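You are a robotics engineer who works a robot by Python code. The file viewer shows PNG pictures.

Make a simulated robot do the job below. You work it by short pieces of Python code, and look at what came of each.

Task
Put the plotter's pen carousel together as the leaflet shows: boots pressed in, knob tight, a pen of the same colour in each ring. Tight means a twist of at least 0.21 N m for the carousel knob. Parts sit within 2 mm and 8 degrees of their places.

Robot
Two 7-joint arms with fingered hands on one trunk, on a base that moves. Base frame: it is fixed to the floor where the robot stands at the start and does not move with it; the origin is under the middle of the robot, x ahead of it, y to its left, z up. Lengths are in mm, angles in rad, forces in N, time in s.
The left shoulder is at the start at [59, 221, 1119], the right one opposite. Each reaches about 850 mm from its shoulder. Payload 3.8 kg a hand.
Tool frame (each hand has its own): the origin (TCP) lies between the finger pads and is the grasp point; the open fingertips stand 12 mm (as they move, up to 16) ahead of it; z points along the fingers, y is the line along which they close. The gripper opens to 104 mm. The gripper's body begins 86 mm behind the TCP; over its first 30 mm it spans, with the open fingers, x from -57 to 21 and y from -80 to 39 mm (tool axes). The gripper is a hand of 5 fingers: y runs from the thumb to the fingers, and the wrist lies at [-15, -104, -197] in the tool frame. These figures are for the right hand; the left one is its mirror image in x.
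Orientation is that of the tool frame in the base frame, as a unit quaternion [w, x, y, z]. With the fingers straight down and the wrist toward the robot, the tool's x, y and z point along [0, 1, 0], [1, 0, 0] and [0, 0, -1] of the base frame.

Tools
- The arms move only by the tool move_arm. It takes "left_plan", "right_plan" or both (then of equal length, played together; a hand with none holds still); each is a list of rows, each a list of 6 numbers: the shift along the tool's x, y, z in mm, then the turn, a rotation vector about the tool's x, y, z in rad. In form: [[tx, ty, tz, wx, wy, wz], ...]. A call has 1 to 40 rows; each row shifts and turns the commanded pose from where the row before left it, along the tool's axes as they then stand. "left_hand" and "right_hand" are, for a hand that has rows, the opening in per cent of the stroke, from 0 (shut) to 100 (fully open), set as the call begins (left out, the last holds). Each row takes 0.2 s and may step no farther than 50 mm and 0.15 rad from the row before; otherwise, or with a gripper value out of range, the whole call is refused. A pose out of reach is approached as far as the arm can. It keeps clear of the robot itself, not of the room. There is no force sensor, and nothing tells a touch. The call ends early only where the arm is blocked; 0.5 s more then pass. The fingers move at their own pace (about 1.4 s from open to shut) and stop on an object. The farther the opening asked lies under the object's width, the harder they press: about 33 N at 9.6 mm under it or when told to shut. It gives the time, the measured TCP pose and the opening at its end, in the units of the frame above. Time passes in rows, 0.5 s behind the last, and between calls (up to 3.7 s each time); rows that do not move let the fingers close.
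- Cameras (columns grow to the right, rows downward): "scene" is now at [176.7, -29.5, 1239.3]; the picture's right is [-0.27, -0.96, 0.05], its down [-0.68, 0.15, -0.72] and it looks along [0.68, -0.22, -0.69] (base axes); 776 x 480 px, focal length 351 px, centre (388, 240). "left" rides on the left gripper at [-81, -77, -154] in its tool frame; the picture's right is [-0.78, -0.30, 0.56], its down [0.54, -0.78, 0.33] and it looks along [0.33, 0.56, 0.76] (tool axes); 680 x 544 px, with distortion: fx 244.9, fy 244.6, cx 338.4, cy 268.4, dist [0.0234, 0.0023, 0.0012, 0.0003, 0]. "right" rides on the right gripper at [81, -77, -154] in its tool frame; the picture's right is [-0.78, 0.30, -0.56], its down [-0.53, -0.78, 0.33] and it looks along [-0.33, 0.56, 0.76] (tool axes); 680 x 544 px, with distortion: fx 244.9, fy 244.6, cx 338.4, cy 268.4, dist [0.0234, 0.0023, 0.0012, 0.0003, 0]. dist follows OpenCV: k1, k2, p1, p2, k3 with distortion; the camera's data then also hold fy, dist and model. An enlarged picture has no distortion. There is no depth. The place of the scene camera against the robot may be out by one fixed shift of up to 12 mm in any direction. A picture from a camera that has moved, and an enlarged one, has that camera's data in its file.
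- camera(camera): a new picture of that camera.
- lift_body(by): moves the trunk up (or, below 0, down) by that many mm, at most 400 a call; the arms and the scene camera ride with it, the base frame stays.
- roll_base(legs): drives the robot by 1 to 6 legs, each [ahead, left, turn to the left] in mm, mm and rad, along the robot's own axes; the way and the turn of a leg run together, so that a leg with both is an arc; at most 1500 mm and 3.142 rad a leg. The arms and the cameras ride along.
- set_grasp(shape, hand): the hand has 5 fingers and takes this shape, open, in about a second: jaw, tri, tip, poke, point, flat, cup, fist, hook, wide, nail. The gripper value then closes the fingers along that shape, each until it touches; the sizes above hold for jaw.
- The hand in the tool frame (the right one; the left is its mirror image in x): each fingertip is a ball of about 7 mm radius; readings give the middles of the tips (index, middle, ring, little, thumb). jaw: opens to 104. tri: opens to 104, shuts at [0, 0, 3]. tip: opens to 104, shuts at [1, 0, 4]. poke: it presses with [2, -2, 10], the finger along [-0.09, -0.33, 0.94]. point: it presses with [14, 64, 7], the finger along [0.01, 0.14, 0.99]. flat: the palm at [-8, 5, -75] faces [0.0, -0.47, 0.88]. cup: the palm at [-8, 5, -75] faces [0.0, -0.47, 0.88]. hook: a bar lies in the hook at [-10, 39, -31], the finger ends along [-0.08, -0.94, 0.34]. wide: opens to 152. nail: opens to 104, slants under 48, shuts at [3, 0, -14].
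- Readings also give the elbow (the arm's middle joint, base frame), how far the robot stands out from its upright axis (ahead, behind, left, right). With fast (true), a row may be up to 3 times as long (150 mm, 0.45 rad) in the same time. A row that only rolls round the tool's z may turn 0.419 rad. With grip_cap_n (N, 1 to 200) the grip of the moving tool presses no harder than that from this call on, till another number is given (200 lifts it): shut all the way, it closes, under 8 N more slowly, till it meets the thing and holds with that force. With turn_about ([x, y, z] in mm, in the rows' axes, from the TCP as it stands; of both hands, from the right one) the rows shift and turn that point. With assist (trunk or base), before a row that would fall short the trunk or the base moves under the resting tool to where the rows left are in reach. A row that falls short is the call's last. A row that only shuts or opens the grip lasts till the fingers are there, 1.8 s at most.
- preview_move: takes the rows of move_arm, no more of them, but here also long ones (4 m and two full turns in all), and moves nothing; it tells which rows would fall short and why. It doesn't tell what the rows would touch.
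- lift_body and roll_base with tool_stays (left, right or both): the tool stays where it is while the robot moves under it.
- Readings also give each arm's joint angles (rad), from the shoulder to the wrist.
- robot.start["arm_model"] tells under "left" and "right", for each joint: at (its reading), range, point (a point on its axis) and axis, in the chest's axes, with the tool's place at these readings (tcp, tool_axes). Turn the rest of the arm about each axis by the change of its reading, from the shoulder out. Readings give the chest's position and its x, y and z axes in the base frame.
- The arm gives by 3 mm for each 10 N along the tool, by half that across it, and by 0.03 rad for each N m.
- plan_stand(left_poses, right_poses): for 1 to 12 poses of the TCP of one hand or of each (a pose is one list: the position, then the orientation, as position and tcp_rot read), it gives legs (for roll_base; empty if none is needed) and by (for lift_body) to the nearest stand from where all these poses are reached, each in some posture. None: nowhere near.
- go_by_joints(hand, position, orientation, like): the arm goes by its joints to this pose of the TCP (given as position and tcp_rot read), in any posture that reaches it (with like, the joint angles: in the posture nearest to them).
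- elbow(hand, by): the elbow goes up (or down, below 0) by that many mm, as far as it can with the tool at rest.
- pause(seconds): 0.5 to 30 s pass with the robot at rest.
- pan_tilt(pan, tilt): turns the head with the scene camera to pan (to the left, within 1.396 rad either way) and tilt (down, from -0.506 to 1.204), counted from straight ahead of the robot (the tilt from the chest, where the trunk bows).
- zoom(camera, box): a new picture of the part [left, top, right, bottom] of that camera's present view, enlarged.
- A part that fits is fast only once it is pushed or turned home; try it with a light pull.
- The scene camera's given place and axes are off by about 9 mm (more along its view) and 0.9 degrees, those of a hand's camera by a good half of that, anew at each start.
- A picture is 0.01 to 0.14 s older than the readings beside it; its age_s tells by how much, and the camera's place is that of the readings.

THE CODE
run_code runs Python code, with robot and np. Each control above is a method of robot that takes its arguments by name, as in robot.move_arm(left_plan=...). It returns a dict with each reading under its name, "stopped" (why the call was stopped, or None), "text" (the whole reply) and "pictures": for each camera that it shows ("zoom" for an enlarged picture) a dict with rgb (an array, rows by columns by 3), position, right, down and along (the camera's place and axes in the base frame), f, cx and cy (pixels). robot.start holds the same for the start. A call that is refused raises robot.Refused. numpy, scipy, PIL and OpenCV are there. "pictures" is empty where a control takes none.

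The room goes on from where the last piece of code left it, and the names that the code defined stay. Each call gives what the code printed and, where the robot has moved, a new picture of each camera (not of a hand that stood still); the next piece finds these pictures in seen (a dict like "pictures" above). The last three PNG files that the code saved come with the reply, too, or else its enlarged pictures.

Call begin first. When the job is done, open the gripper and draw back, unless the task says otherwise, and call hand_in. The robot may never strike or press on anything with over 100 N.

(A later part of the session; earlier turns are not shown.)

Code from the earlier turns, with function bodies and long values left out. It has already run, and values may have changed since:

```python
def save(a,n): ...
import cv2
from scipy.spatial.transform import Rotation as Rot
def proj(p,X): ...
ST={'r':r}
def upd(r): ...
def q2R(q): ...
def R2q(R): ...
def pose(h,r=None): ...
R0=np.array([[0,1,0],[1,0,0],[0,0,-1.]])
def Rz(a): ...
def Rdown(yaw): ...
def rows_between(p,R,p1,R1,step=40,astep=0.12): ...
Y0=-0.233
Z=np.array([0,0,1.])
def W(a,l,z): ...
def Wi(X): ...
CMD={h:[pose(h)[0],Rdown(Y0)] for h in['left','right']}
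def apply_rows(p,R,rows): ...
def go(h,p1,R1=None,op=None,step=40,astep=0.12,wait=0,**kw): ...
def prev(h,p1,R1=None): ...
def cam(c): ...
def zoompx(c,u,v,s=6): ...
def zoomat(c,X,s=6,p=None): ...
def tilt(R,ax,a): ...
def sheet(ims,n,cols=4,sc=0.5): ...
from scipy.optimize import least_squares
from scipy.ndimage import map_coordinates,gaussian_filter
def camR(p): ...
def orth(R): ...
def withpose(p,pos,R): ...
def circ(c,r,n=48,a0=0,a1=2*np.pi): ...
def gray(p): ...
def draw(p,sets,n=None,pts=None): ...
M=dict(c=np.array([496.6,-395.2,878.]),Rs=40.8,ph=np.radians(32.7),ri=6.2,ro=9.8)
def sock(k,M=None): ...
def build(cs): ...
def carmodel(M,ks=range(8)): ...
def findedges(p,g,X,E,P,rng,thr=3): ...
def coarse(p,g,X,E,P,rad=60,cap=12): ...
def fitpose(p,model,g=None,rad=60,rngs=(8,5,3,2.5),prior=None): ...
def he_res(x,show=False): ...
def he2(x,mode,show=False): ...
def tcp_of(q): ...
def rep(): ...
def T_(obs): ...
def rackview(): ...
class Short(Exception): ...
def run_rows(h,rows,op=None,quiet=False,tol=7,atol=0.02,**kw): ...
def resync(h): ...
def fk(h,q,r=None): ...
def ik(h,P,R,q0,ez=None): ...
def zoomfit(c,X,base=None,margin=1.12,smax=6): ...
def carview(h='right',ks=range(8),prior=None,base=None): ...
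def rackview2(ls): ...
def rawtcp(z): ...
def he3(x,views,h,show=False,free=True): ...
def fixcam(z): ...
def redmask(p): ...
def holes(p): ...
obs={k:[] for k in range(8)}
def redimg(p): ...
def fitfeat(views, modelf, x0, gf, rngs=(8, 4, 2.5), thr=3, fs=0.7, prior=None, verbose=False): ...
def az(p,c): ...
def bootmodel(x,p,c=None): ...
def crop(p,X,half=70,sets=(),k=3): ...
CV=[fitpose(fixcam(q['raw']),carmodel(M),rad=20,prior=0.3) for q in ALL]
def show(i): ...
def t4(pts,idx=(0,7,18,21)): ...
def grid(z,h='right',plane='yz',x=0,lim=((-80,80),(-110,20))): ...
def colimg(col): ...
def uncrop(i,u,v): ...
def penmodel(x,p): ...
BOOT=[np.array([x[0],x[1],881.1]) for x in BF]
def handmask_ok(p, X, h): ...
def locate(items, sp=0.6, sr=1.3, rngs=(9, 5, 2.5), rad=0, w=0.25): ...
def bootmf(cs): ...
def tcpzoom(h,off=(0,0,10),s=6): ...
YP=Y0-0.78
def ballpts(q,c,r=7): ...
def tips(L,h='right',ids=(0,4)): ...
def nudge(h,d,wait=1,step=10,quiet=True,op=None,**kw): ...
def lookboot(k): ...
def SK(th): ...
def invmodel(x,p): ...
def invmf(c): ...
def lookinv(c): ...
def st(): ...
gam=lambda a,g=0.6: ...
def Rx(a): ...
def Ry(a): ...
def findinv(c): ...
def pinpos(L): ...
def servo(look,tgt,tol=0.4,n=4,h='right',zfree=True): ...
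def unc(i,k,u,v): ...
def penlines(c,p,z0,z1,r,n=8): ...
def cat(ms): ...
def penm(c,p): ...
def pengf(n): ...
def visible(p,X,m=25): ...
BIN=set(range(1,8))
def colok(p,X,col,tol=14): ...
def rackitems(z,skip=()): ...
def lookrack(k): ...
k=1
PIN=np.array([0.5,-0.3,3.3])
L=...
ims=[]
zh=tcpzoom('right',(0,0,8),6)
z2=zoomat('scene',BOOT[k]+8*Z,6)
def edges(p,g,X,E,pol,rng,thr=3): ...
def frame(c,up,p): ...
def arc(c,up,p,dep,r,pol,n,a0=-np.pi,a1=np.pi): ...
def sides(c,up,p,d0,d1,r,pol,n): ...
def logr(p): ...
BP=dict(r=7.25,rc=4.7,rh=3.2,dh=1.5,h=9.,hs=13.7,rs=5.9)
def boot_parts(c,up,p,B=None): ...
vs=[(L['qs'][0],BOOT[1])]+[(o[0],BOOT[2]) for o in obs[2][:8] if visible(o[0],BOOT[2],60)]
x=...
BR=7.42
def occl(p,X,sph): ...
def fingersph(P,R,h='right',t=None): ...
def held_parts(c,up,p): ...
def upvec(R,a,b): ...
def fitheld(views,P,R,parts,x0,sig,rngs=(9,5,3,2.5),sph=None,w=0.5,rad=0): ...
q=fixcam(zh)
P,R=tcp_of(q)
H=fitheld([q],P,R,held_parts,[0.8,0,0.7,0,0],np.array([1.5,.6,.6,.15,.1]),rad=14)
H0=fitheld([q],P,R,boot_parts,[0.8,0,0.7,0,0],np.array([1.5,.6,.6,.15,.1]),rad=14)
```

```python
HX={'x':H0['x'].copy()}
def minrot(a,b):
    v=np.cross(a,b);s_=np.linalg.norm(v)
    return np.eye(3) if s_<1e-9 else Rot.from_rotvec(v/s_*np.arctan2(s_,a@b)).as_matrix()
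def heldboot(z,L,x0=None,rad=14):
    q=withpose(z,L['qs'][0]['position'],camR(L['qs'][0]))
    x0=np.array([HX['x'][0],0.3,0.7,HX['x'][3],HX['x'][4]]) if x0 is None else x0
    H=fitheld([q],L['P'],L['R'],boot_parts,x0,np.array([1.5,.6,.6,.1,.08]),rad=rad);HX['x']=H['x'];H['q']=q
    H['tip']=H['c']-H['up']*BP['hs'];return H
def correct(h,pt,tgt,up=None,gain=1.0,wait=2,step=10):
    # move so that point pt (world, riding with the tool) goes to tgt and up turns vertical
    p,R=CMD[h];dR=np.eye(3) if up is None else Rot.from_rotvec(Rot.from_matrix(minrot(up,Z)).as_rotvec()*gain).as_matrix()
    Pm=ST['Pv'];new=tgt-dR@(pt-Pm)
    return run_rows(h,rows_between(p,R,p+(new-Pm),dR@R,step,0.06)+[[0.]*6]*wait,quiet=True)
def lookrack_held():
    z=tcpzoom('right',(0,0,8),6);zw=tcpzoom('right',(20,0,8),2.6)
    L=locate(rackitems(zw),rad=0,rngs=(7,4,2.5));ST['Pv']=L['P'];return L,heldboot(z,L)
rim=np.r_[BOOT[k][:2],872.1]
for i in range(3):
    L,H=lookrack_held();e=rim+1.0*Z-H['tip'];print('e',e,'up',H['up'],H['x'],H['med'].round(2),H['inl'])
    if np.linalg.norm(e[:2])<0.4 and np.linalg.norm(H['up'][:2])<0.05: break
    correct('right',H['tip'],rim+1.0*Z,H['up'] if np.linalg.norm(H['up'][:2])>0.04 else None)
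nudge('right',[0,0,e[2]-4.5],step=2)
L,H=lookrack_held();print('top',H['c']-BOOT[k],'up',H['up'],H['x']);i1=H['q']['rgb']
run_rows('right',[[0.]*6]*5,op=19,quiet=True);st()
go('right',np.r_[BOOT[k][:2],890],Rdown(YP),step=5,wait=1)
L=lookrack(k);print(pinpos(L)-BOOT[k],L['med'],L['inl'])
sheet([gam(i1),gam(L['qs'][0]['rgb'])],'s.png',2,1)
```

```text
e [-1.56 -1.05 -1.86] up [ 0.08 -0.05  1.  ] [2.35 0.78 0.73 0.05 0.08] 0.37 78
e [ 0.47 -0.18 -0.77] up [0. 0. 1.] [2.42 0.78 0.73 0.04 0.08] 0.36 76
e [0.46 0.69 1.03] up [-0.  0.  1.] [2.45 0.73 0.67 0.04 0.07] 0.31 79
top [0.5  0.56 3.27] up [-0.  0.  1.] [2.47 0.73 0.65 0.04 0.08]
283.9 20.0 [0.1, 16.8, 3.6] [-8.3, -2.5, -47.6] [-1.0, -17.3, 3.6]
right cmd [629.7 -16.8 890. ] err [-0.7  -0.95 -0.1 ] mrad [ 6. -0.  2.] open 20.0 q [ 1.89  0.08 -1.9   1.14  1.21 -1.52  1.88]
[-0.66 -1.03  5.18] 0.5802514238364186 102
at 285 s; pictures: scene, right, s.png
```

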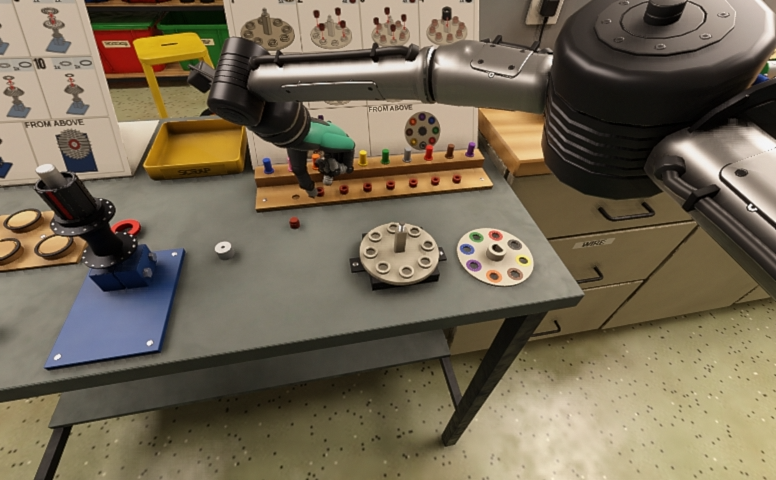

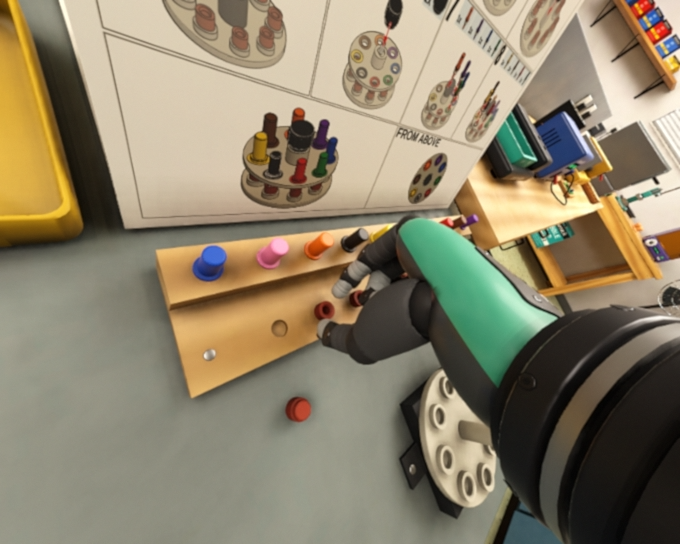

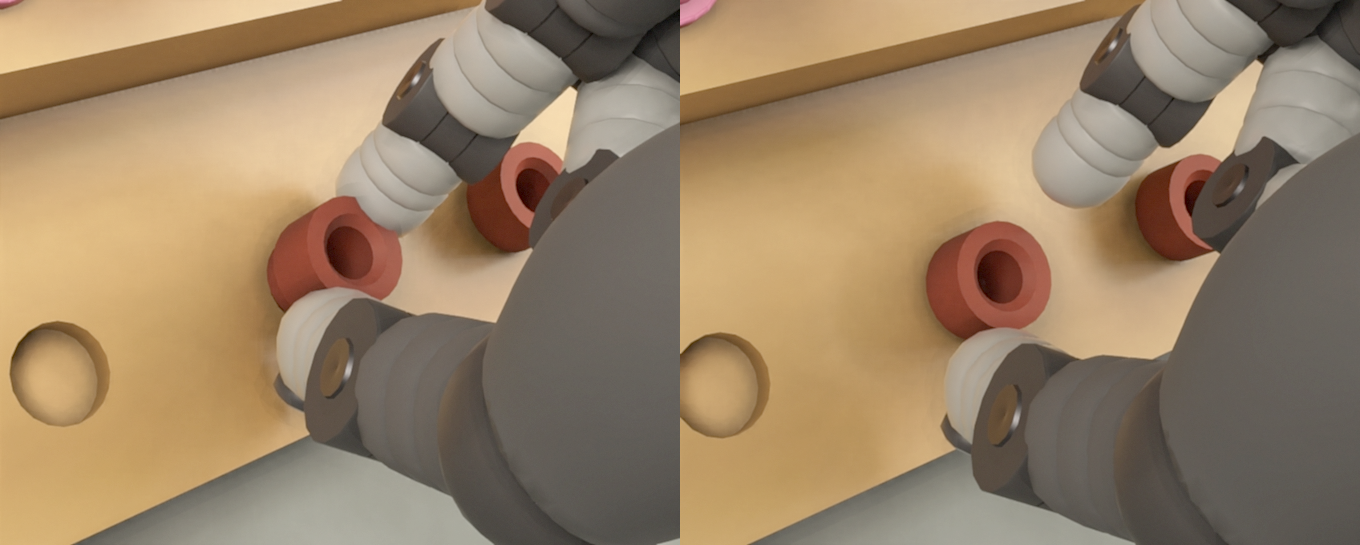

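```python
def rimm(x,p):
    c=M['c'];a0=az(p,c)
    return build([([c[0],c[1],x[0]],x[1],-1,60,a0-1.7,a0+1.7)])
x,md,n,O=fitfeat(CV,rimm,[882.5,54],gray,rngs=(8,4,2.5),prior=np.array([1,3]));print('disc rim',x,md,n);M['rim']=x
FILLED={}   # socket -> top z of boot (None if unknown)
def carmf(sph):
    def mf(p):
        ks=[k for k in range(8) if k not in FILLED]
        ms=[rimm(M['rim'],p)]
        if ks: ms.append(carmodel(M,ks))
        for k in FILLED:
            a0=az(p,sock(k));ms.append(build([(sock(k),M['ro'],-1,16,a0+np.pi-1.3,a0+np.pi+1.3)]))
        X,E,P=cat(ms);ok=occl(p,X,sph+[(M['c']+dz*Z,8.5 if dz<33 else 4) for dz in range(0,47,4)]);return X[ok],E[ok],P[ok]
    return mf
def handsph(P,R):
    return fingersph(P,R)+[(P+R@np.array(c),r) for c,r in[((0,-28,-60),19),((0,-28,-80),21),((0,30,-22),9),((2,35,-32),10),((5,35,-50),10),((8,35,-70),12),((-12,0,-33),10),((-12,15,-36),10),((-27,0,-38),10),((0,0,-95),28)]]
def lookcar(h='right',held=False):
    base=cam(h);zc=zoomfit(h,circ(M['c'],53,16)[0],base,1.08)
    P,R=tcp_of(fixcam(zc));sph=handsph(P,R)+([(P+R@np.array([0,0,d]),9) for d in(3,10)] if held else [])
    it=[(zc,carmf(sph),gray)]
    cs=[np.r_[sock(k)[:2],z] for k,z in FILLED.items() if z is not None]
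    if cs:
        def mf(p):
            X,E,Pp=cat([arc(c,Z,p,0,BR,1,20,-1.5,1.5) for c in cs]);ok=occl(p,X,sph);return X[ok],E[ok],Pp[ok]
        it.append((zc,mf,redimg))
    L=locate(it,rad=16,rngs=(6,4,2.5),w=0.2);ST['Pv']=L['P'];return L
def pickboot(k,ax=-0.3,cap=2.5):
    global PIN
    PIN=np.array([ax,0.2,3.3])
    L=servo(lambda:lookrack(k),np.r_[BOOT[k][:2],880.3],tol=0.35,n=5)
    e=np.r_[BOOT[k][:2],877.4]-pinpos(L);e[:2]=0 if np.linalg.norm(e[:2])>1 else e[:2]
    nudge('right',e,wait=1)
    run_rows('right',[[0.]*6],op=0,grip_cap_n=cap,quiet=True);run_rows('right',[[0.]*6]*2,quiet=True);st()
    nudge('right',[0,0,9],step=3,wait=0)
    HX['x']=np.array([0.5,.3,.7,0,0]);L,H=lookrack_held();print('held',H['x'],H['med'].round(2),H['inl'],ST['r']['time_s']);return H
def carlook_held():
    L=lookcar(held=True);z=tcpzoom('right',(0,0,8),6);return L,heldboot(z,L)
def overs(k,yaw,zt=912):
    p,R=CMD['right'];p1=np.r_[p[:2],958];p2=np.r_[sock(k)[:2],958];p3=np.r_[sock(k)[:2],zt];R2=Rdown(yaw)
    rows=rows_between(p,R,p1,R,25)+rows_between(p1,R,p2,R2,35,0.14)+rows_between(p2,R2,p3,R2,18)+[[0.]*6]
    return run_rows('right',rows)
def alignboot(k,n=5,gap=1.5):
    for i in range(n):
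        L,H=carlook_held();tg=sock(k)+gap*Z;e=tg-H['tip']
        print(' t',ST['r']['time_s'],'e',e,'up',H['up'][:2],'x',H['x'],H['med'].round(2),H['inl'],'car',L['med'].round(2),L['inl'],L['n'])
        if H['inl']<40: raise Exception('boot not found')
        if np.linalg.norm(e[:2])<0.35 and abs(e[2])<1 and np.linalg.norm(H['up'][:2])<0.05: break
        correct('right',H['tip'],tg,H['up'] if np.linalg.norm(H['up'][:2])>0.04 else None,wait=1)
    return L,H,e
H=pickboot(1);BIN.discard(1);i0=gam(crop(H['q'],H['c']-4*H['up'],100,H['pts'][0],2))
if H['inl']>50 and abs(H['x'][0])<2 and np.abs(H['x'][3:]).max()<0.15:
    ks=SK(181);overs(ks,YP)
    L,H,e=alignboot(ks)
    sheet([i0,gam(crop(H['q'],H['c']-4*H['up'],100,H['pts'][0]+[circ(sock(ks),M['ro'],30)[0]],2)),draw(L['qs'][0],[L['O'][0][0]])],'s.png',3,1)
```

```text
disc rim [883.33  53.78] 0.17920600571604123 1269
   e [ 1.07  1.87 -5.98] 0.6 101 133
   e [-0.63  1.08  0.04] 0.74 94 132
   e [-0.22 -0.97 -0.77] 0.78 87 134
   e [ 0.34 -0.4   0.21] 0.6 104 135
   e [ 0.19 -0.4   0.39] 0.71 94 135
290.0 12.4 [0.6, 13.5, 3.5] [-7.9, -2.8, -51.1] [-0.1, -12.7, 3.1]
held [-0.64  0.83  0.53  0.02  0.08] 0.35 79 290.8
right cmd [ 441.55 -117.71  912.  ] err [-1.07 -1.3  -0.7 ] mrad [-1.  2. -7.] open 12.4 q [ 2.04  0.63 -1.9   2.17  1.21 -1.75  2.3 ]
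 t 294.5 e [ 1.42  0.63 -7.48] up [ 0.05 -0.05] x [-0.49  0.79  0.44  0.02  0.07] 0.24 76 car 0.63 364 519
 t 295.5 e [-0.21  0.34  0.13] up [-0.01  0.  ] x [-0.58  0.88  0.61  0.02  0.07] 0.35 80 car 0.58 311 465
 t 296.0 e [-0.75  0.5   0.05] up [-0.01  0.  ] x [-0.64  0.93  0.72  0.01  0.07] 0.38 81 car 0.56 314 461
 t 296.5 e [ 0.67 -0.47  0.06] up [-0.01  0.  ] x [-0.62  0.91  0.69  0.01  0.07] 0.32 76 car 0.57 312 464
 t 297.0 e [ 0.7  -0.55  0.24] up [-0.01  0.  ] x [-0.6   0.89  0.67  0.01  0.07] 0.31 80 car 0.57 313 462
at 298 s; pictures: scene, right
```

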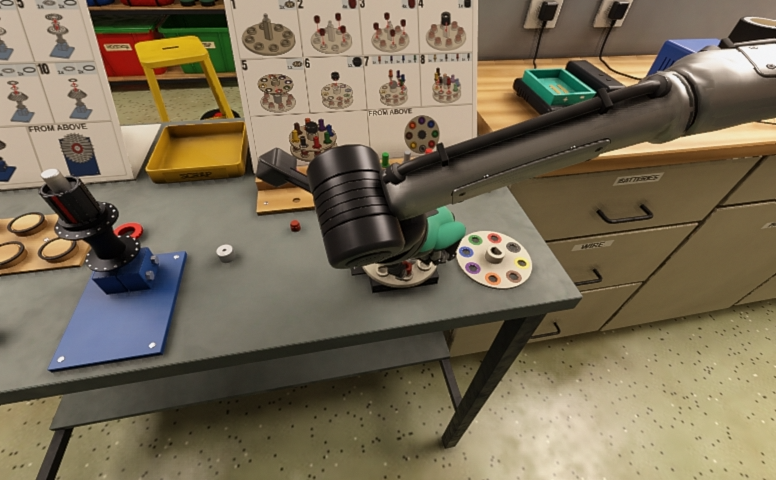

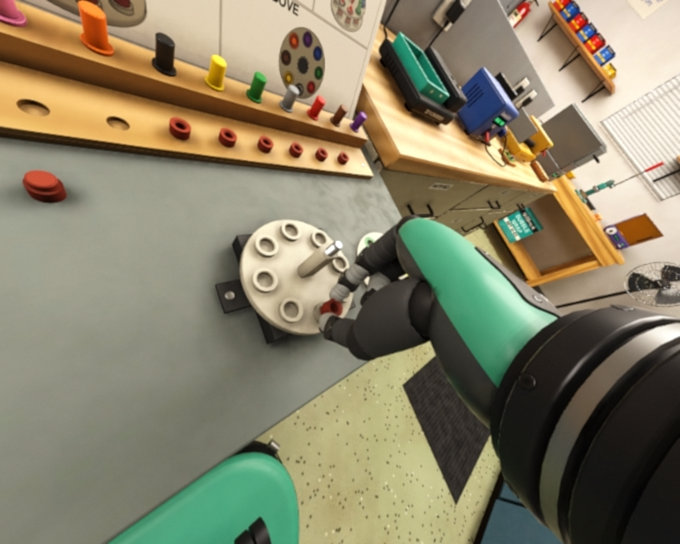

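```python
L,H,e=alignboot(ks,n=2)
L,H=carlook_held();e=sock(ks)-H['tip'];print(e)
i0=gam(crop(H['q'],H['c']-4*H['up'],100,H['pts'][0]+[circ(sock(ks),M['ro'],30)[0]],2))
nudge('right',[e[0]*.5,e[1]*.5,e[2]-2.5],step=1.5,wait=2)
L,H=carlook_held();print('tip',H['tip']-sock(ks),'up',H['up'],H['x'],'vis-cmd',L['P']-CMD['right'][0])
i1=gam(crop(H['q'],H['c']-4*H['up'],100,H['pts'][0]+[circ(sock(ks),M['ro'],30)[0]],2))
z2=zoomat('scene',sock(ks),6)
sheet([i0,i1,gam(z2['rgb'][40:440,188:588])],'a1.png',3,1)
draw(L['qs'][0],[L['O'][0][0]],'a2.png');None
```

```text
t 297.5 e [-0.38 -0.06 -0.22] up [-0.01  0.  ] x [-0.64  0.93  0.72  0.01  0.07] 0.39 74 car 0.54 313 471
 t 298.0 e [ 0.21 -0.39 -0.12] up [-0.01  0.  ] x [-0.61  0.9   0.66  0.01  0.07] 0.35 77 car 0.51 307 468
[ 0.29 -0.42 -1.51]
tip [ 0.71 -0.97 -1.05] up [-0.01  0.01  1.  ] [-0.57  0.85  0.61  0.02  0.07] vis-cmd [-0.46 -0.33  0.55]
at 300 s; pictures: scene, a1.png, a2.png
```

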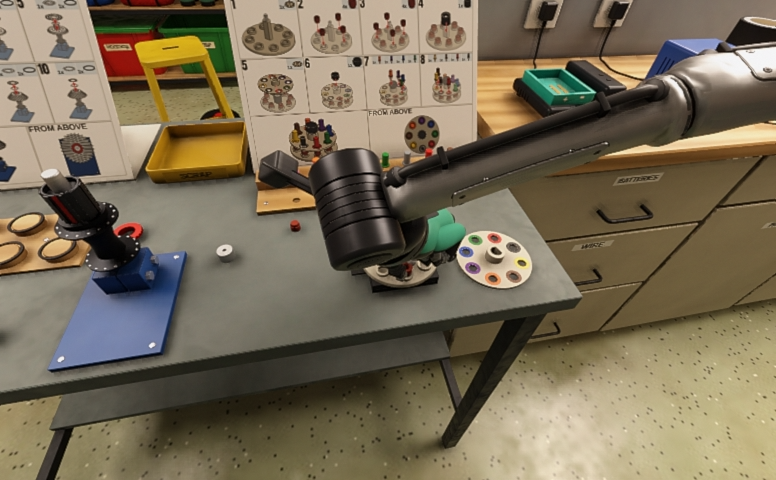

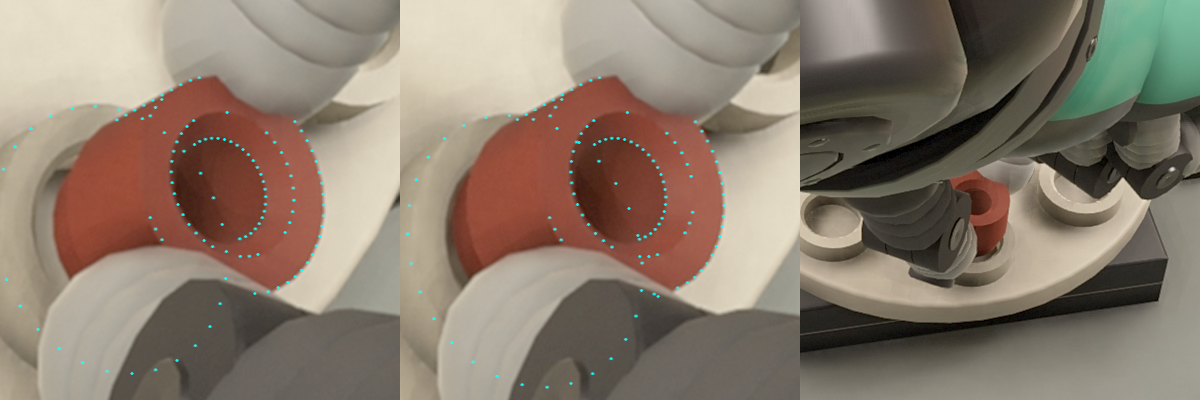

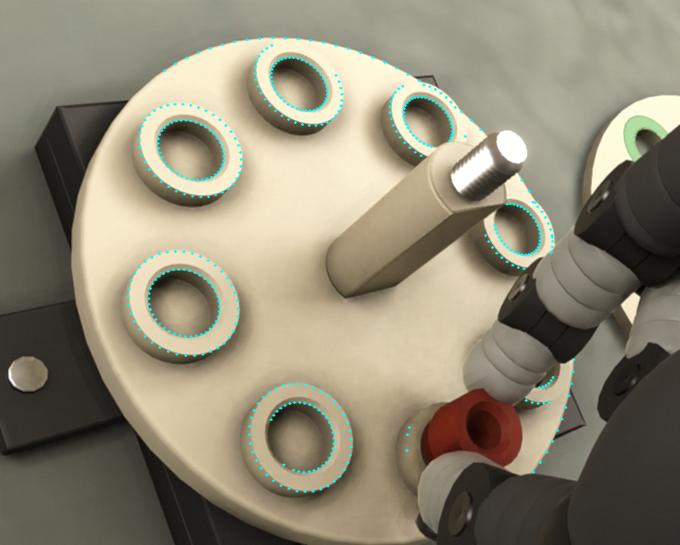

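```python
nudge('right',[-0.5,0.7,-0.5],wait=2)
L,H=carlook_held();print('tip',H['tip']-sock(ks),'up',H['up'],H['x'],'vis-cmd',L['P']-CMD['right'][0])
nudge('right',[0,0,-2.5],step=1.3,wait=2)
L,H=carlook_held();print('tip',H['tip']-sock(ks),'up',H['up'],H['x'],'vis-cmd',L['P']-CMD['right'][0])
i1=gam(crop(H['q'],H['c']-4*H['up'],100,[],2))
z2=zoomat('scene',sock(ks),6)
sheet([i1,gam(cv2.resize(z2['rgb'][140:340,288:488],None,fx=2,fy=2,interpolation=cv2.INTER_CUBIC))],'a1.png',3,1)
```

```text
tip [ 0.27 -0.45 -1.58] up [-0.02  0.01  1.  ] [-0.59  0.81  0.6   0.01  0.06] vis-cmd [-0.48 -0.56  0.51]
tip [ 0.34 -0.32 -4.65] up [0.02 0.04 1.  ] [-0.66  0.85  0.21  0.05  0.05] vis-cmd [ 0.09  0.03 -0.45]
at 301 s; pictures: scene, right, a1.png
```

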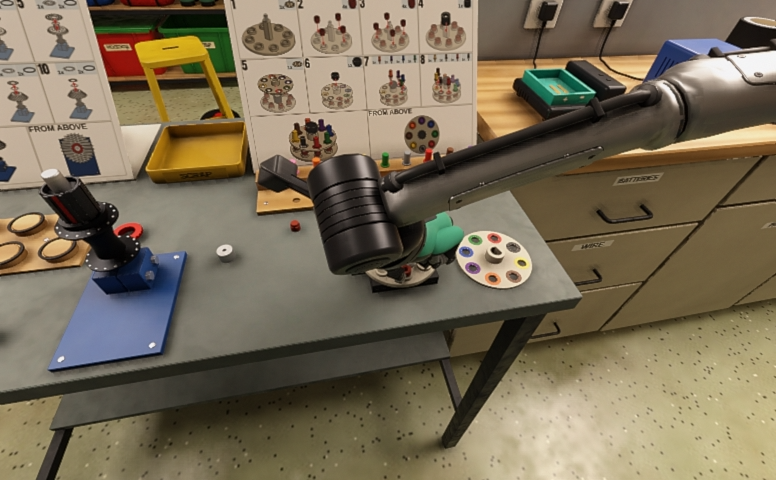

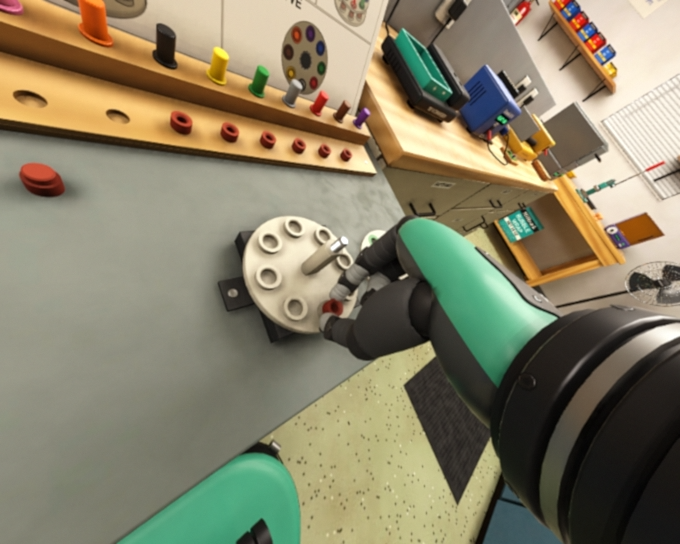

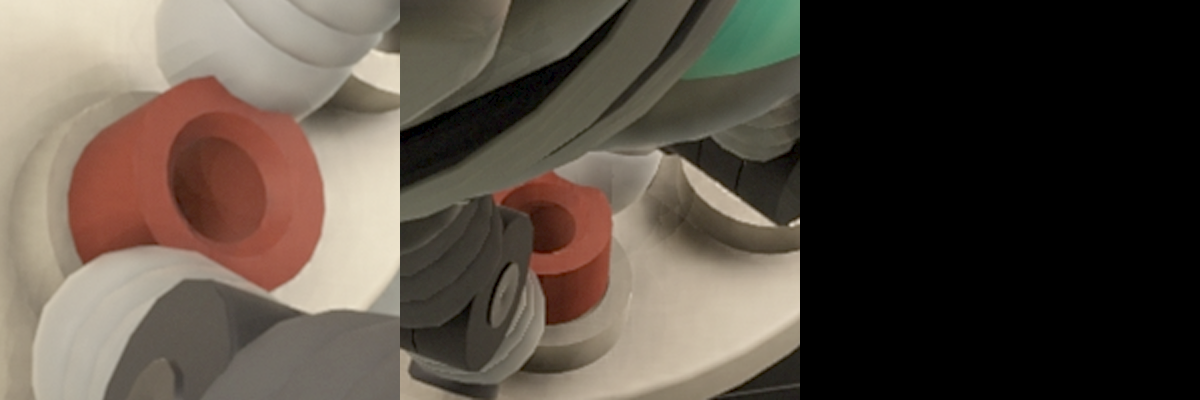

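```python
run_rows('right',[[0.]*6]*5,op=19,quiet=True);st()
FILLED[ks]=None
p,R=CMD['right'];nudge('right',[0,0,14],step=5,wait=0)
go('right',np.r_[sock(ks)[:2],950],Rdown(YP),step=15,wait=1)
def measure_boot(k,L=None,z0=897):
    L=L or lookcar();q0=L['qs'][0]
    c=np.r_[sock(k)[:2],z0];z=zoomfit('right',circ(c,12,8)[0],None,1.0)
    q=withpose(z,q0['position'],camR(q0))
    R=R0;P=c.copy()
    H=fitheld([q],P,R,boot_parts,[0,0,0,0,0],np.array([.15,.15,2,.03,.03]),sph=handsph(L['P'],L['R']),rngs=(12,6,3,2.5))
    H['q']=q;print('boot',k,'top',H['c']-sock(k),'up',H['up'][:2],H['med'].round(2),H['inl'],H['n']);return H
go('right',W(470,-170,960),Rdown(Y0+0.2),wait=2)
H=measure_boot(ks);i1=gam(crop(H['q'],H['c']-4*H['up'],80,H['pts'][0],3))
z2=zoomat('scene',sock(ks),6)
sheet([i1,gam(cv2.resize(z2['rgb'][160:320,308:468],None,fx=3,fy=3,interpolation=cv2.INTER_CUBIC))],'a1.png',2,1)
```

```text
303.0 18.8 [0.1, 16.9, 4.5] [-7.6, -4.3, -46.9] [0.5, -18.5, 2.8]
right cmd [ 441.55 -117.71  950.  ] err [-0.71 -1.93  2.9 ] mrad [-1. -2. -9.] open 18.8 q [ 2.11  0.64 -1.84  2.17  1.29 -1.79  2.25]
right cmd [ 470. -170.  960.] err [-1.76 -0.59  0.8 ] mrad [-3. -3. -4.] open 18.8 q [ 2.14  1.18 -1.88  2.28  1.19 -1.14  1.02]
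boot 3 top [0.15 0.56 9.99] up [-0.01  0.  ] 0.28 128 128
at 307 s; pictures: scene, right, a1.png
```

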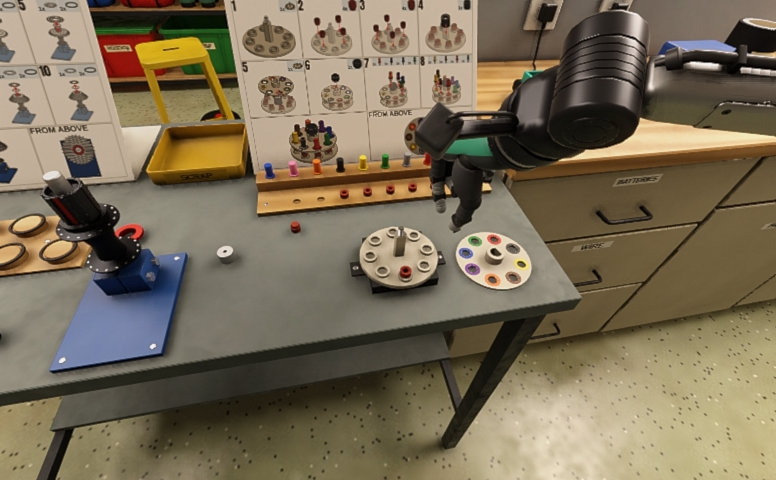

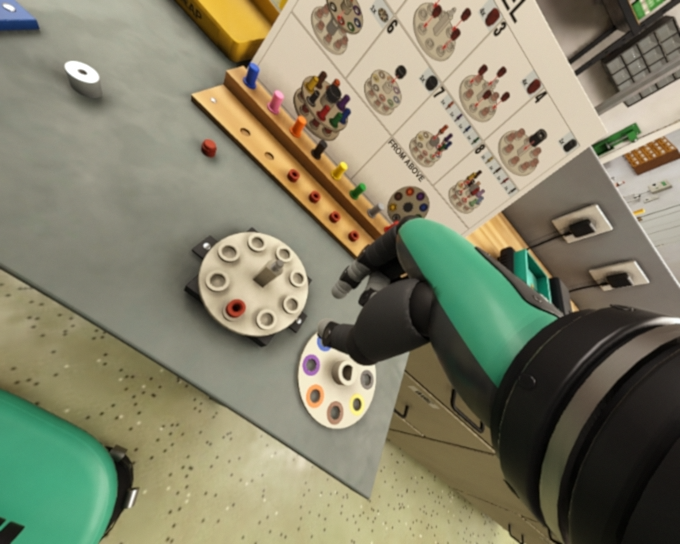

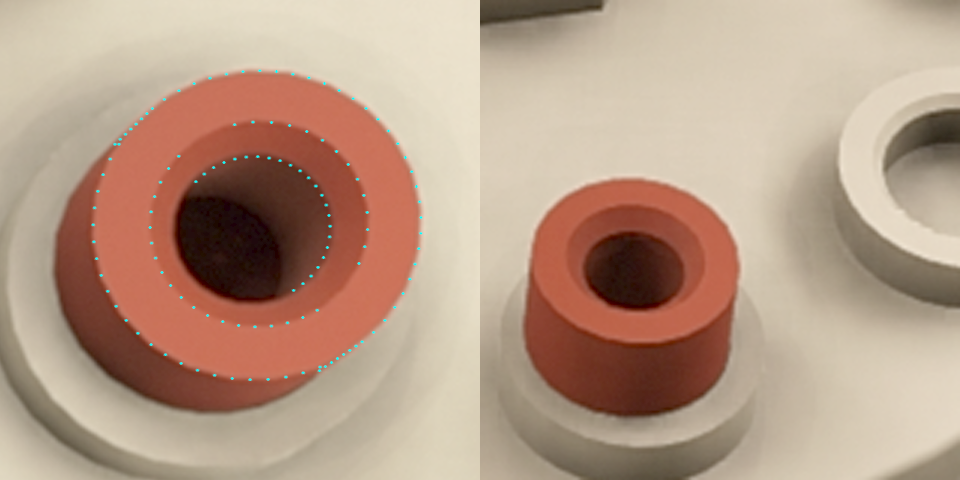

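```python
def carmodel2(M,p,ks=range(8)):
    ms=[]
    for k in ks:
        c=sock(k,M);a0=az(p,c)
        ms.append(build([(c,M['rc'],1,24,a0+np.pi-1.4,a0+np.pi+1.4),(c-M['db']*Z,M['rb'],1,24,a0-1.2,a0+1.2),(c,M['ro'],-1,40)]))
    return cat(ms)
M.update(rc=6.8,rb=6.0,db=0.8)
for it in range(3):
    CV=[fitpose(q,carmodel2(M,q),rad=0,rngs=(3,2.5),prior=None) for q in CV]
    def res(x):
        Mm=dict(M,rc=x[0],rb=x[1],db=x[2],ro=x[3]);e=[]
        for i,q in enumerate(CV):
            f,n,ok=q['obs'];e.append(((proj(q,carmodel2(Mm,q)[0])+x[4+2*i:6+2*i]-f)*n).sum(1)[ok])
        return np.concatenate(e)
    s=least_squares(res,np.r_[M['rc'],M['rb'],M['db'],M['ro'],np.zeros(2*len(CV))],loss='cauchy',f_scale=.5,max_nfev=8);M.update(rc=s.x[0],rb=s.x[1],db=s.x[2],ro=s.x[3]);print(s.x[:4],np.median(abs(s.fun)))
save(gam(crop(CV[7],sock(3),75,[carmodel2(M,CV[7],[3])[0]],4)),'a1.png')
go('right',W(500,-190,1090),Rdown(Y0+1.08),wait=1)
r=upd(robot.set_grasp(shape='poke',hand='right'));print(r['right_fingertips'])
r=upd(robot.pan_tilt(pan=-0.45,tilt=0.25))
P,R=pose('right');z=zoomat('scene',P+R@np.array([0,0,-30]),4);i1=gam(grid(z,lim=((-60,60),(-70,20))))
go('right',W(500,-190,1090),Rdown(Y0-0.3),wait=3)
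P,R=pose('right');z=zoomat('scene',P+R@np.array([0,0,-30]),4);i2=gam(grid(z,plane='xz',lim=((-60,60),(-70,20))))
sheet([i1,i2],'a2.png',2,0.9)
```

```text
[6.46 6.18 0.66 9.59] 0.15275132242454906
[6.42 6.2  0.64 9.6 ] 0.10590212548083863
[6.42 6.2  0.64 9.6 ] 0.10279502346419758
right cmd [ 500. -190. 1090.] err [ 0.57 -1.19 -1.6 ] mrad [-0. -0. -2.] open 18.8 q [ 2.15  1.1  -1.63  1.75  2.07 -1.24 -0.39]
[[1.5, 3.3, 3.8], [-8.6, -2.8, -44.3], [-24.2, -8.0, -50.1], [-38.2, -9.5, -56.2], [10.6, 0.8, -39.2]]
right cmd [ 500. -190. 1090.] err [ 0.6  -0.46 -2.1 ] mrad [ 4. -2.  0.] open 0.0 q [ 2.41  0.95 -1.83  2.03  1.41 -1.52  1.34]
at 316 s; pictures: scene, right, a1.png, a2.png
```

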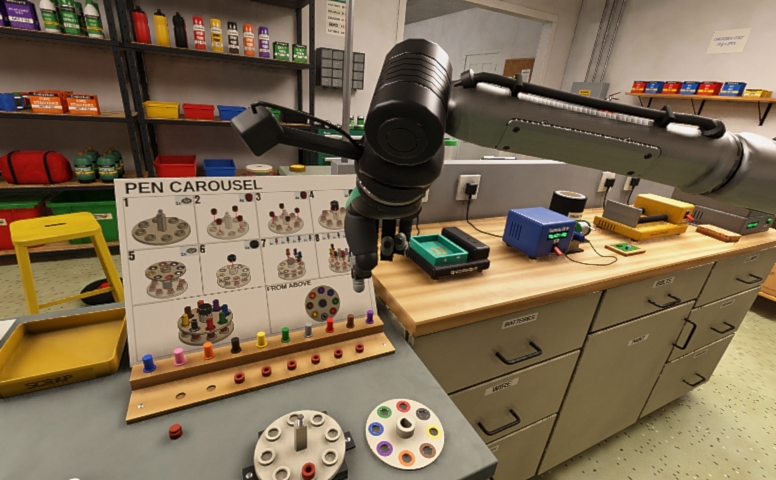

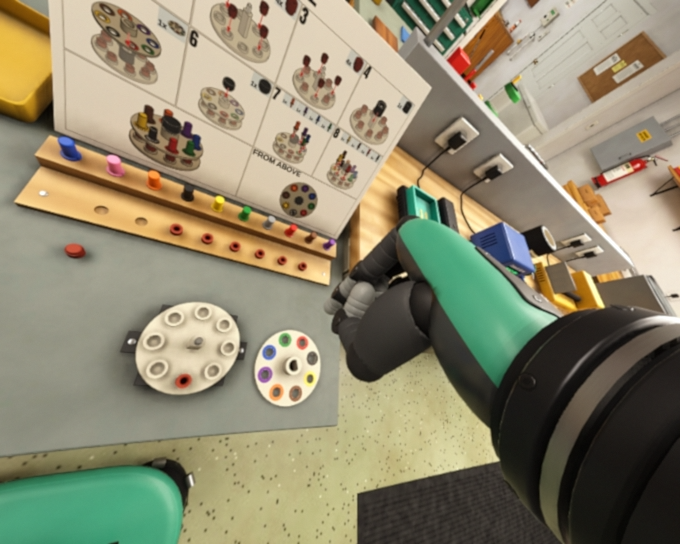

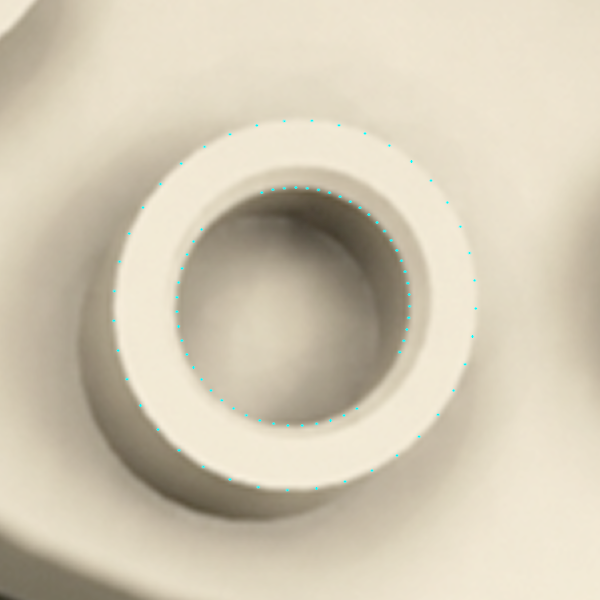

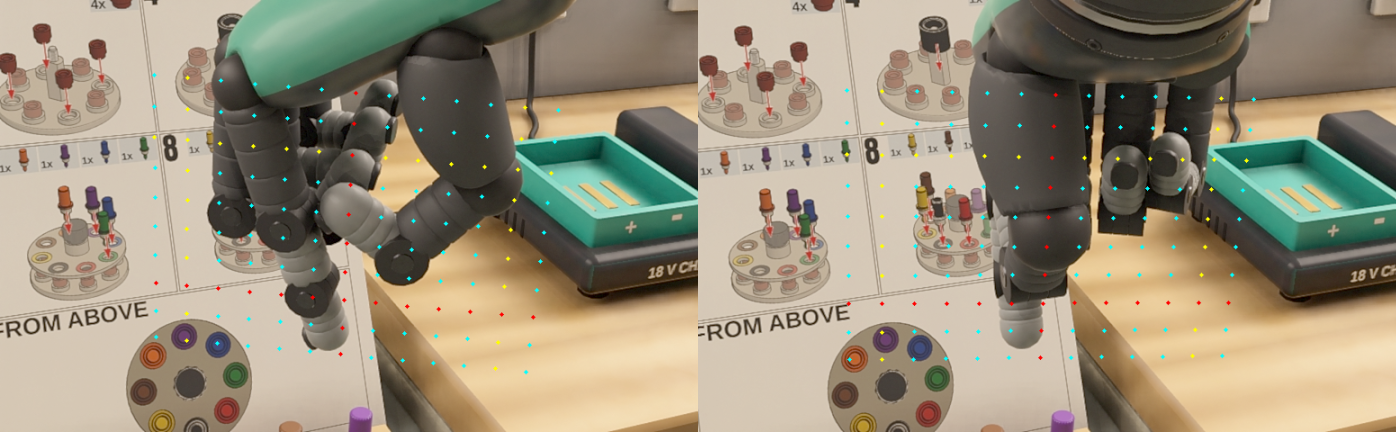

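```python
M.update(rb=6.2,db=0.7,ro=9.6)
def carmodel(M,ks=range(8)):
    return build([(sock(k,M)-M['db']*Z,M['rb'],1,40) for k in ks]+[(sock(k,M),M['ro'],-1,40) for k in ks])
r=upd(robot.pan_tilt(pan=-0.25,tilt=0.75))
POKE=np.array([1.6,2.5,4.0])
_hs=handsph
def handsph(P,R):
    if ST['r']['right_shape']!='poke': return _hs(P,R)
    return [(P+R@np.array(c),r) for c,r in[((1.6,2.5,4),8),((2,8,-12),10),((4,15,-30),10),((11,1,-38),10),((7,-22,-22),11),((5,-35,-40),14),((0,-35,-60),19),((0,-28,-80),21),((5,25,-55),12),((-12,0,-33),10),((-12,25,-36),10),((-27,0,-38),10),((0,0,-95),28)]]
def overpoke(k,yaw,z=916):
    R2=Rdown(yaw);xy=(sock(k)-R2@POKE)[:2];p,R=CMD['right'];p1=np.r_[p[:2],max(p[2],955)];p2=np.r_[xy,955];p3=np.r_[xy,z]
    rows=rows_between(p,R,p1,R,25)+rows_between(p1,R,p2,R2,35,0.14)+rows_between(p2,R2,p3,R2,15)+[[0.]*6]*2
    run_rows('right',rows)
    for i in range(3):
        L=lookcar();e=sock(k)+(9+7)*Z-(L['P']+L['R']@POKE);print('  e',e,L['med'].round(2),L['inl'],L['n'])
        if np.linalg.norm(e[:2])<0.6 and abs(e[2])<1: break
        nudge('right',e,wait=2)
    return L
L=overpoke(ks,YP+0.1)
z0=CMD['right'][0][2];Pv0=L['P'].copy()
ims=[]
for d in(3,2,2,2,2,2):
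    nudge('right',[0,0,-d],step=2,wait=2,tol=15,atol=0.06);L=lookcar()
    print('cmd',(CMD['right'][0][2]-z0).round(1),'vis',L['P']-Pv0,'ball z over rim',(L['P']+L['R']@POKE-sock(ks)),'dx',L['dx'],L['med'].round(2),ST['r']['right_fingertips'][0])
    ims.append(gam(tcpzoom('right',(0,0,12),6)['rgb'][100:440,170:510]))
z2=zoomat('scene',sock(ks),6)
nudge('right',[0,0,25],step=5,wait=1,tol=15)
sheet(ims,'a1.png',3,1);save(gam(z2['rgb']),'a2.png')
```

```text
right cmd [ 438.6  -117.39  916.  ] err [ 0.32 -0.25 -0.9 ] mrad [ 1. -4. -2.] open 0.0 q [ 2.15  0.63 -2.    2.21  1.22 -1.63  2.24]
  e [-0.59  0.62 -7.13] 0.41 441 485
  e [ 0.35 -0.16 -0.04] 0.42 434 477
cmd -3.0 vis [-0.62  0.62 -2.43] ball z over rim [-0.96  0.78 13.61] dx [-0.59 -0.76 -0.47 -0.13  1.2   2.55] 0.4 [2.2, 1.6, 2.4]
cmd -5.0 vis [-0.53 -0.62 -3.24] ball z over rim [-0.88 -0.45 12.79] dx [-0.6  -0.57 -0.59  0.03  1.12  2.51] 0.38 [1.9, -0.7, 3.4]
cmd -7.0 vis [-0.41 -0.72 -2.94] ball z over rim [-0.75 -0.56 13.11] dx [-0.6   0.17 -0.26  0.29  1.08  2.86] 0.42 [1.3, -0.2, 2.7]
cmd -9.0 vis [ 0.88 -0.34 -3.47] ball z over rim [ 0.56 -0.2  12.59] dx [ 0.55  0.35 -1.07  1.38 -0.16  0.4 ] 0.18 [1.3, -0.2, 2.7]
cmd -11.0 vis [ 1.19 -0.73 -3.78] ball z over rim [ 0.88 -0.6  12.29] dx [ 0.69  0.22 -1.16  1.46 -0.35 -0.24] 0.21 [1.3, -0.2, 2.7]
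cmd -13.0 vis [ 2.53 -3.27 -5.1 ] ball z over rim [ 2.23 -3.15 10.98] dx [ 0.17  0.27 -0.62  0.98  0.59  0.86] 0.26 [3.5, -1.7, 2.8]
at 328 s; pictures: scene, right, a1.png, a2.png
```

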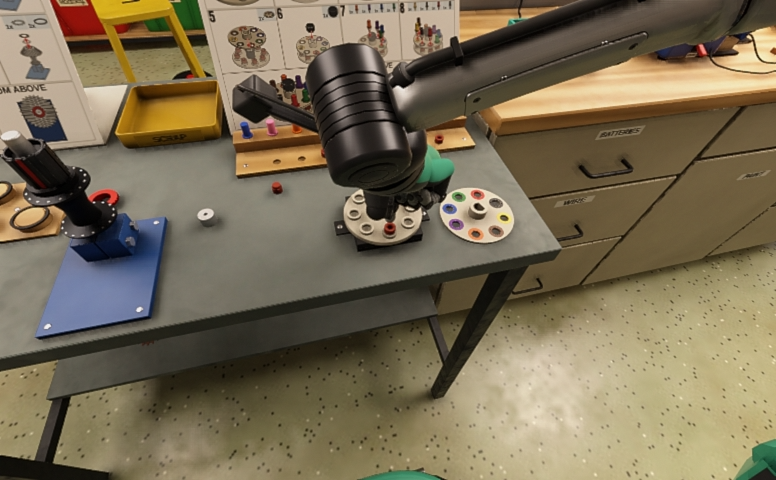

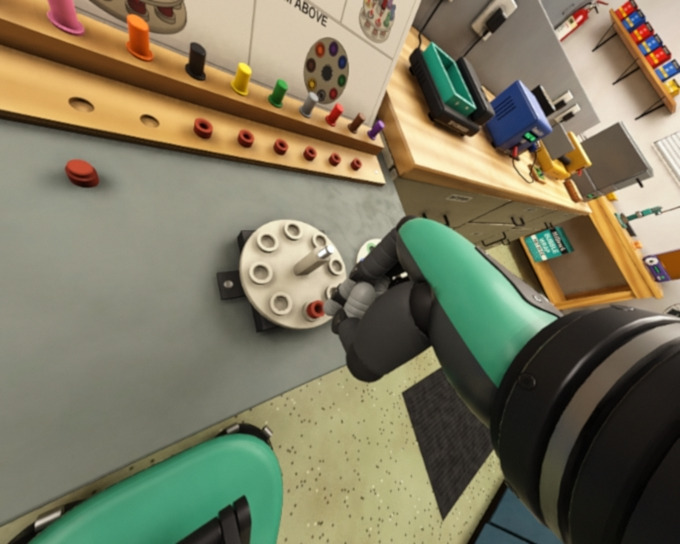

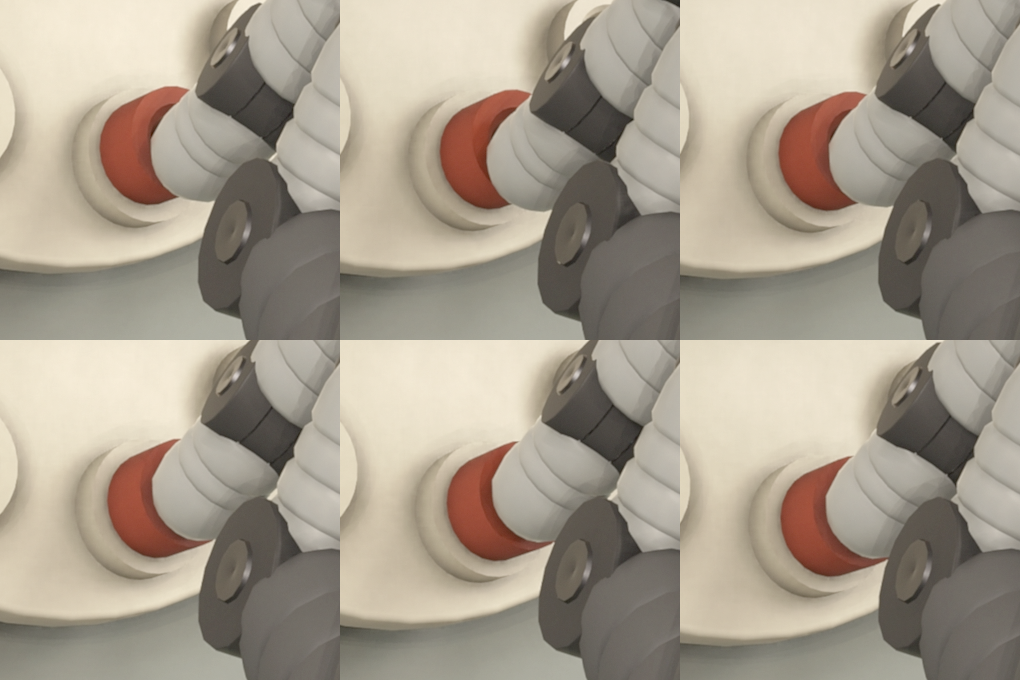

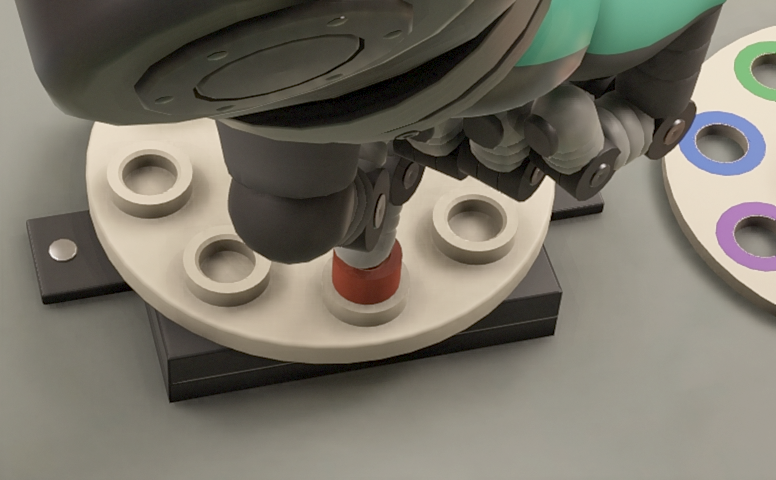

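```python
_loc=locate
def locate(items,sp=0.7,sr=2.5,**kw): return _loc(items,sp=sp,sr=sr,**kw)
go('right',np.r_[CMD['right'][0][:2],965],step=20)
go('right',W(470,-170,965),Rdown(Y0+0.2),wait=2)
H=measure_boot(ks);i1=gam(crop(H['q'],H['c']-4*H['up'],80,H['pts'][0],3))
z2=zoomat('scene',sock(ks),6)
sheet([i1,gam(cv2.resize(z2['rgb'][160:320,308:468],None,fx=3,fy=3,interpolation=cv2.INTER_CUBIC))],'a1.png',2,1)
r=upd(robot.set_grasp(shape='tip',hand='right'))
run_rows('right',[[0.]*6]*7,op=19,quiet=True,grip_cap_n=10)
overs(ks,YP,912)
PIN=np.array([-0.2,0.2,3.3])
L=servo(lambda:lookcar(),sock(ks)+5.5*Z,n=3)
run_rows('right',[[0.]*6],op=0,grip_cap_n=2.5,quiet=True);run_rows('right',[[0.]*6]*2,quiet=True);st()
ims=[gam(tcpzoom('right',(0,0,8),6)['rgb'][100:440,170:510])]
nudge('right',[0,0,3],step=1.5,wait=2);L=lookcar(held=True);print(pinpos(L)-sock(ks));st()
ims.append(gam(tcpzoom('right',(0,0,8),6)['rgb'][100:440,170:510]))
z2=zoomat('scene',sock(ks),6);ims.append(gam(cv2.resize(z2['rgb'][155:325,303:473],None,fx=2,fy=2,interpolation=cv2.INTER_CUBIC)))
sheet(ims,'a2.png',3,1.3)
```

```text
right cmd [ 437.88 -116.91  965.  ] err [-1.18 -1.76 -1.2 ] mrad [-1. -3. -2.] open 0.0 q [ 2.22  0.66 -1.93  2.21  1.32 -1.68  2.17]
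right cmd [ 470. -170.  965.] err [-0.51  0.22 -0.4 ] mrad [ 1. -4. -1.] open 0.0 q [ 2.23  1.17 -1.96  2.27  1.22 -1.11  1.02]
boot 3 top [-0.02  0.3   9.23] up [-0.02  0.01] 0.28 128 128
right cmd [ 441.55 -117.71  912.  ] err [ 0.    2.86 -0.5 ] mrad [ 6. -0. -0.] open 19.3 q [ 2.12  0.6  -1.96  2.17  1.26 -1.69  2.32]
   e [ -0.09  -1.83 -13.79] 0.9 270 486
   e [ 1.16  1.4  -0.6 ] 0.84 266 477
   e [-0.16 -0.27  0.01] 0.66 347 484
341.3 7.8 [0.9, 12.3, 5.3] [-8.5, -2.9, -50.8] [0.0, -13.9, 2.3]
[ 0.29 -0.11  7.1 ]
342.2 7.8 [0.9, 12.3, 5.3] [-8.5, -2.9, -50.8] [0.0, -13.9, 2.3]
at 342 s; pictures: scene, right, a1.png, a2.png
```

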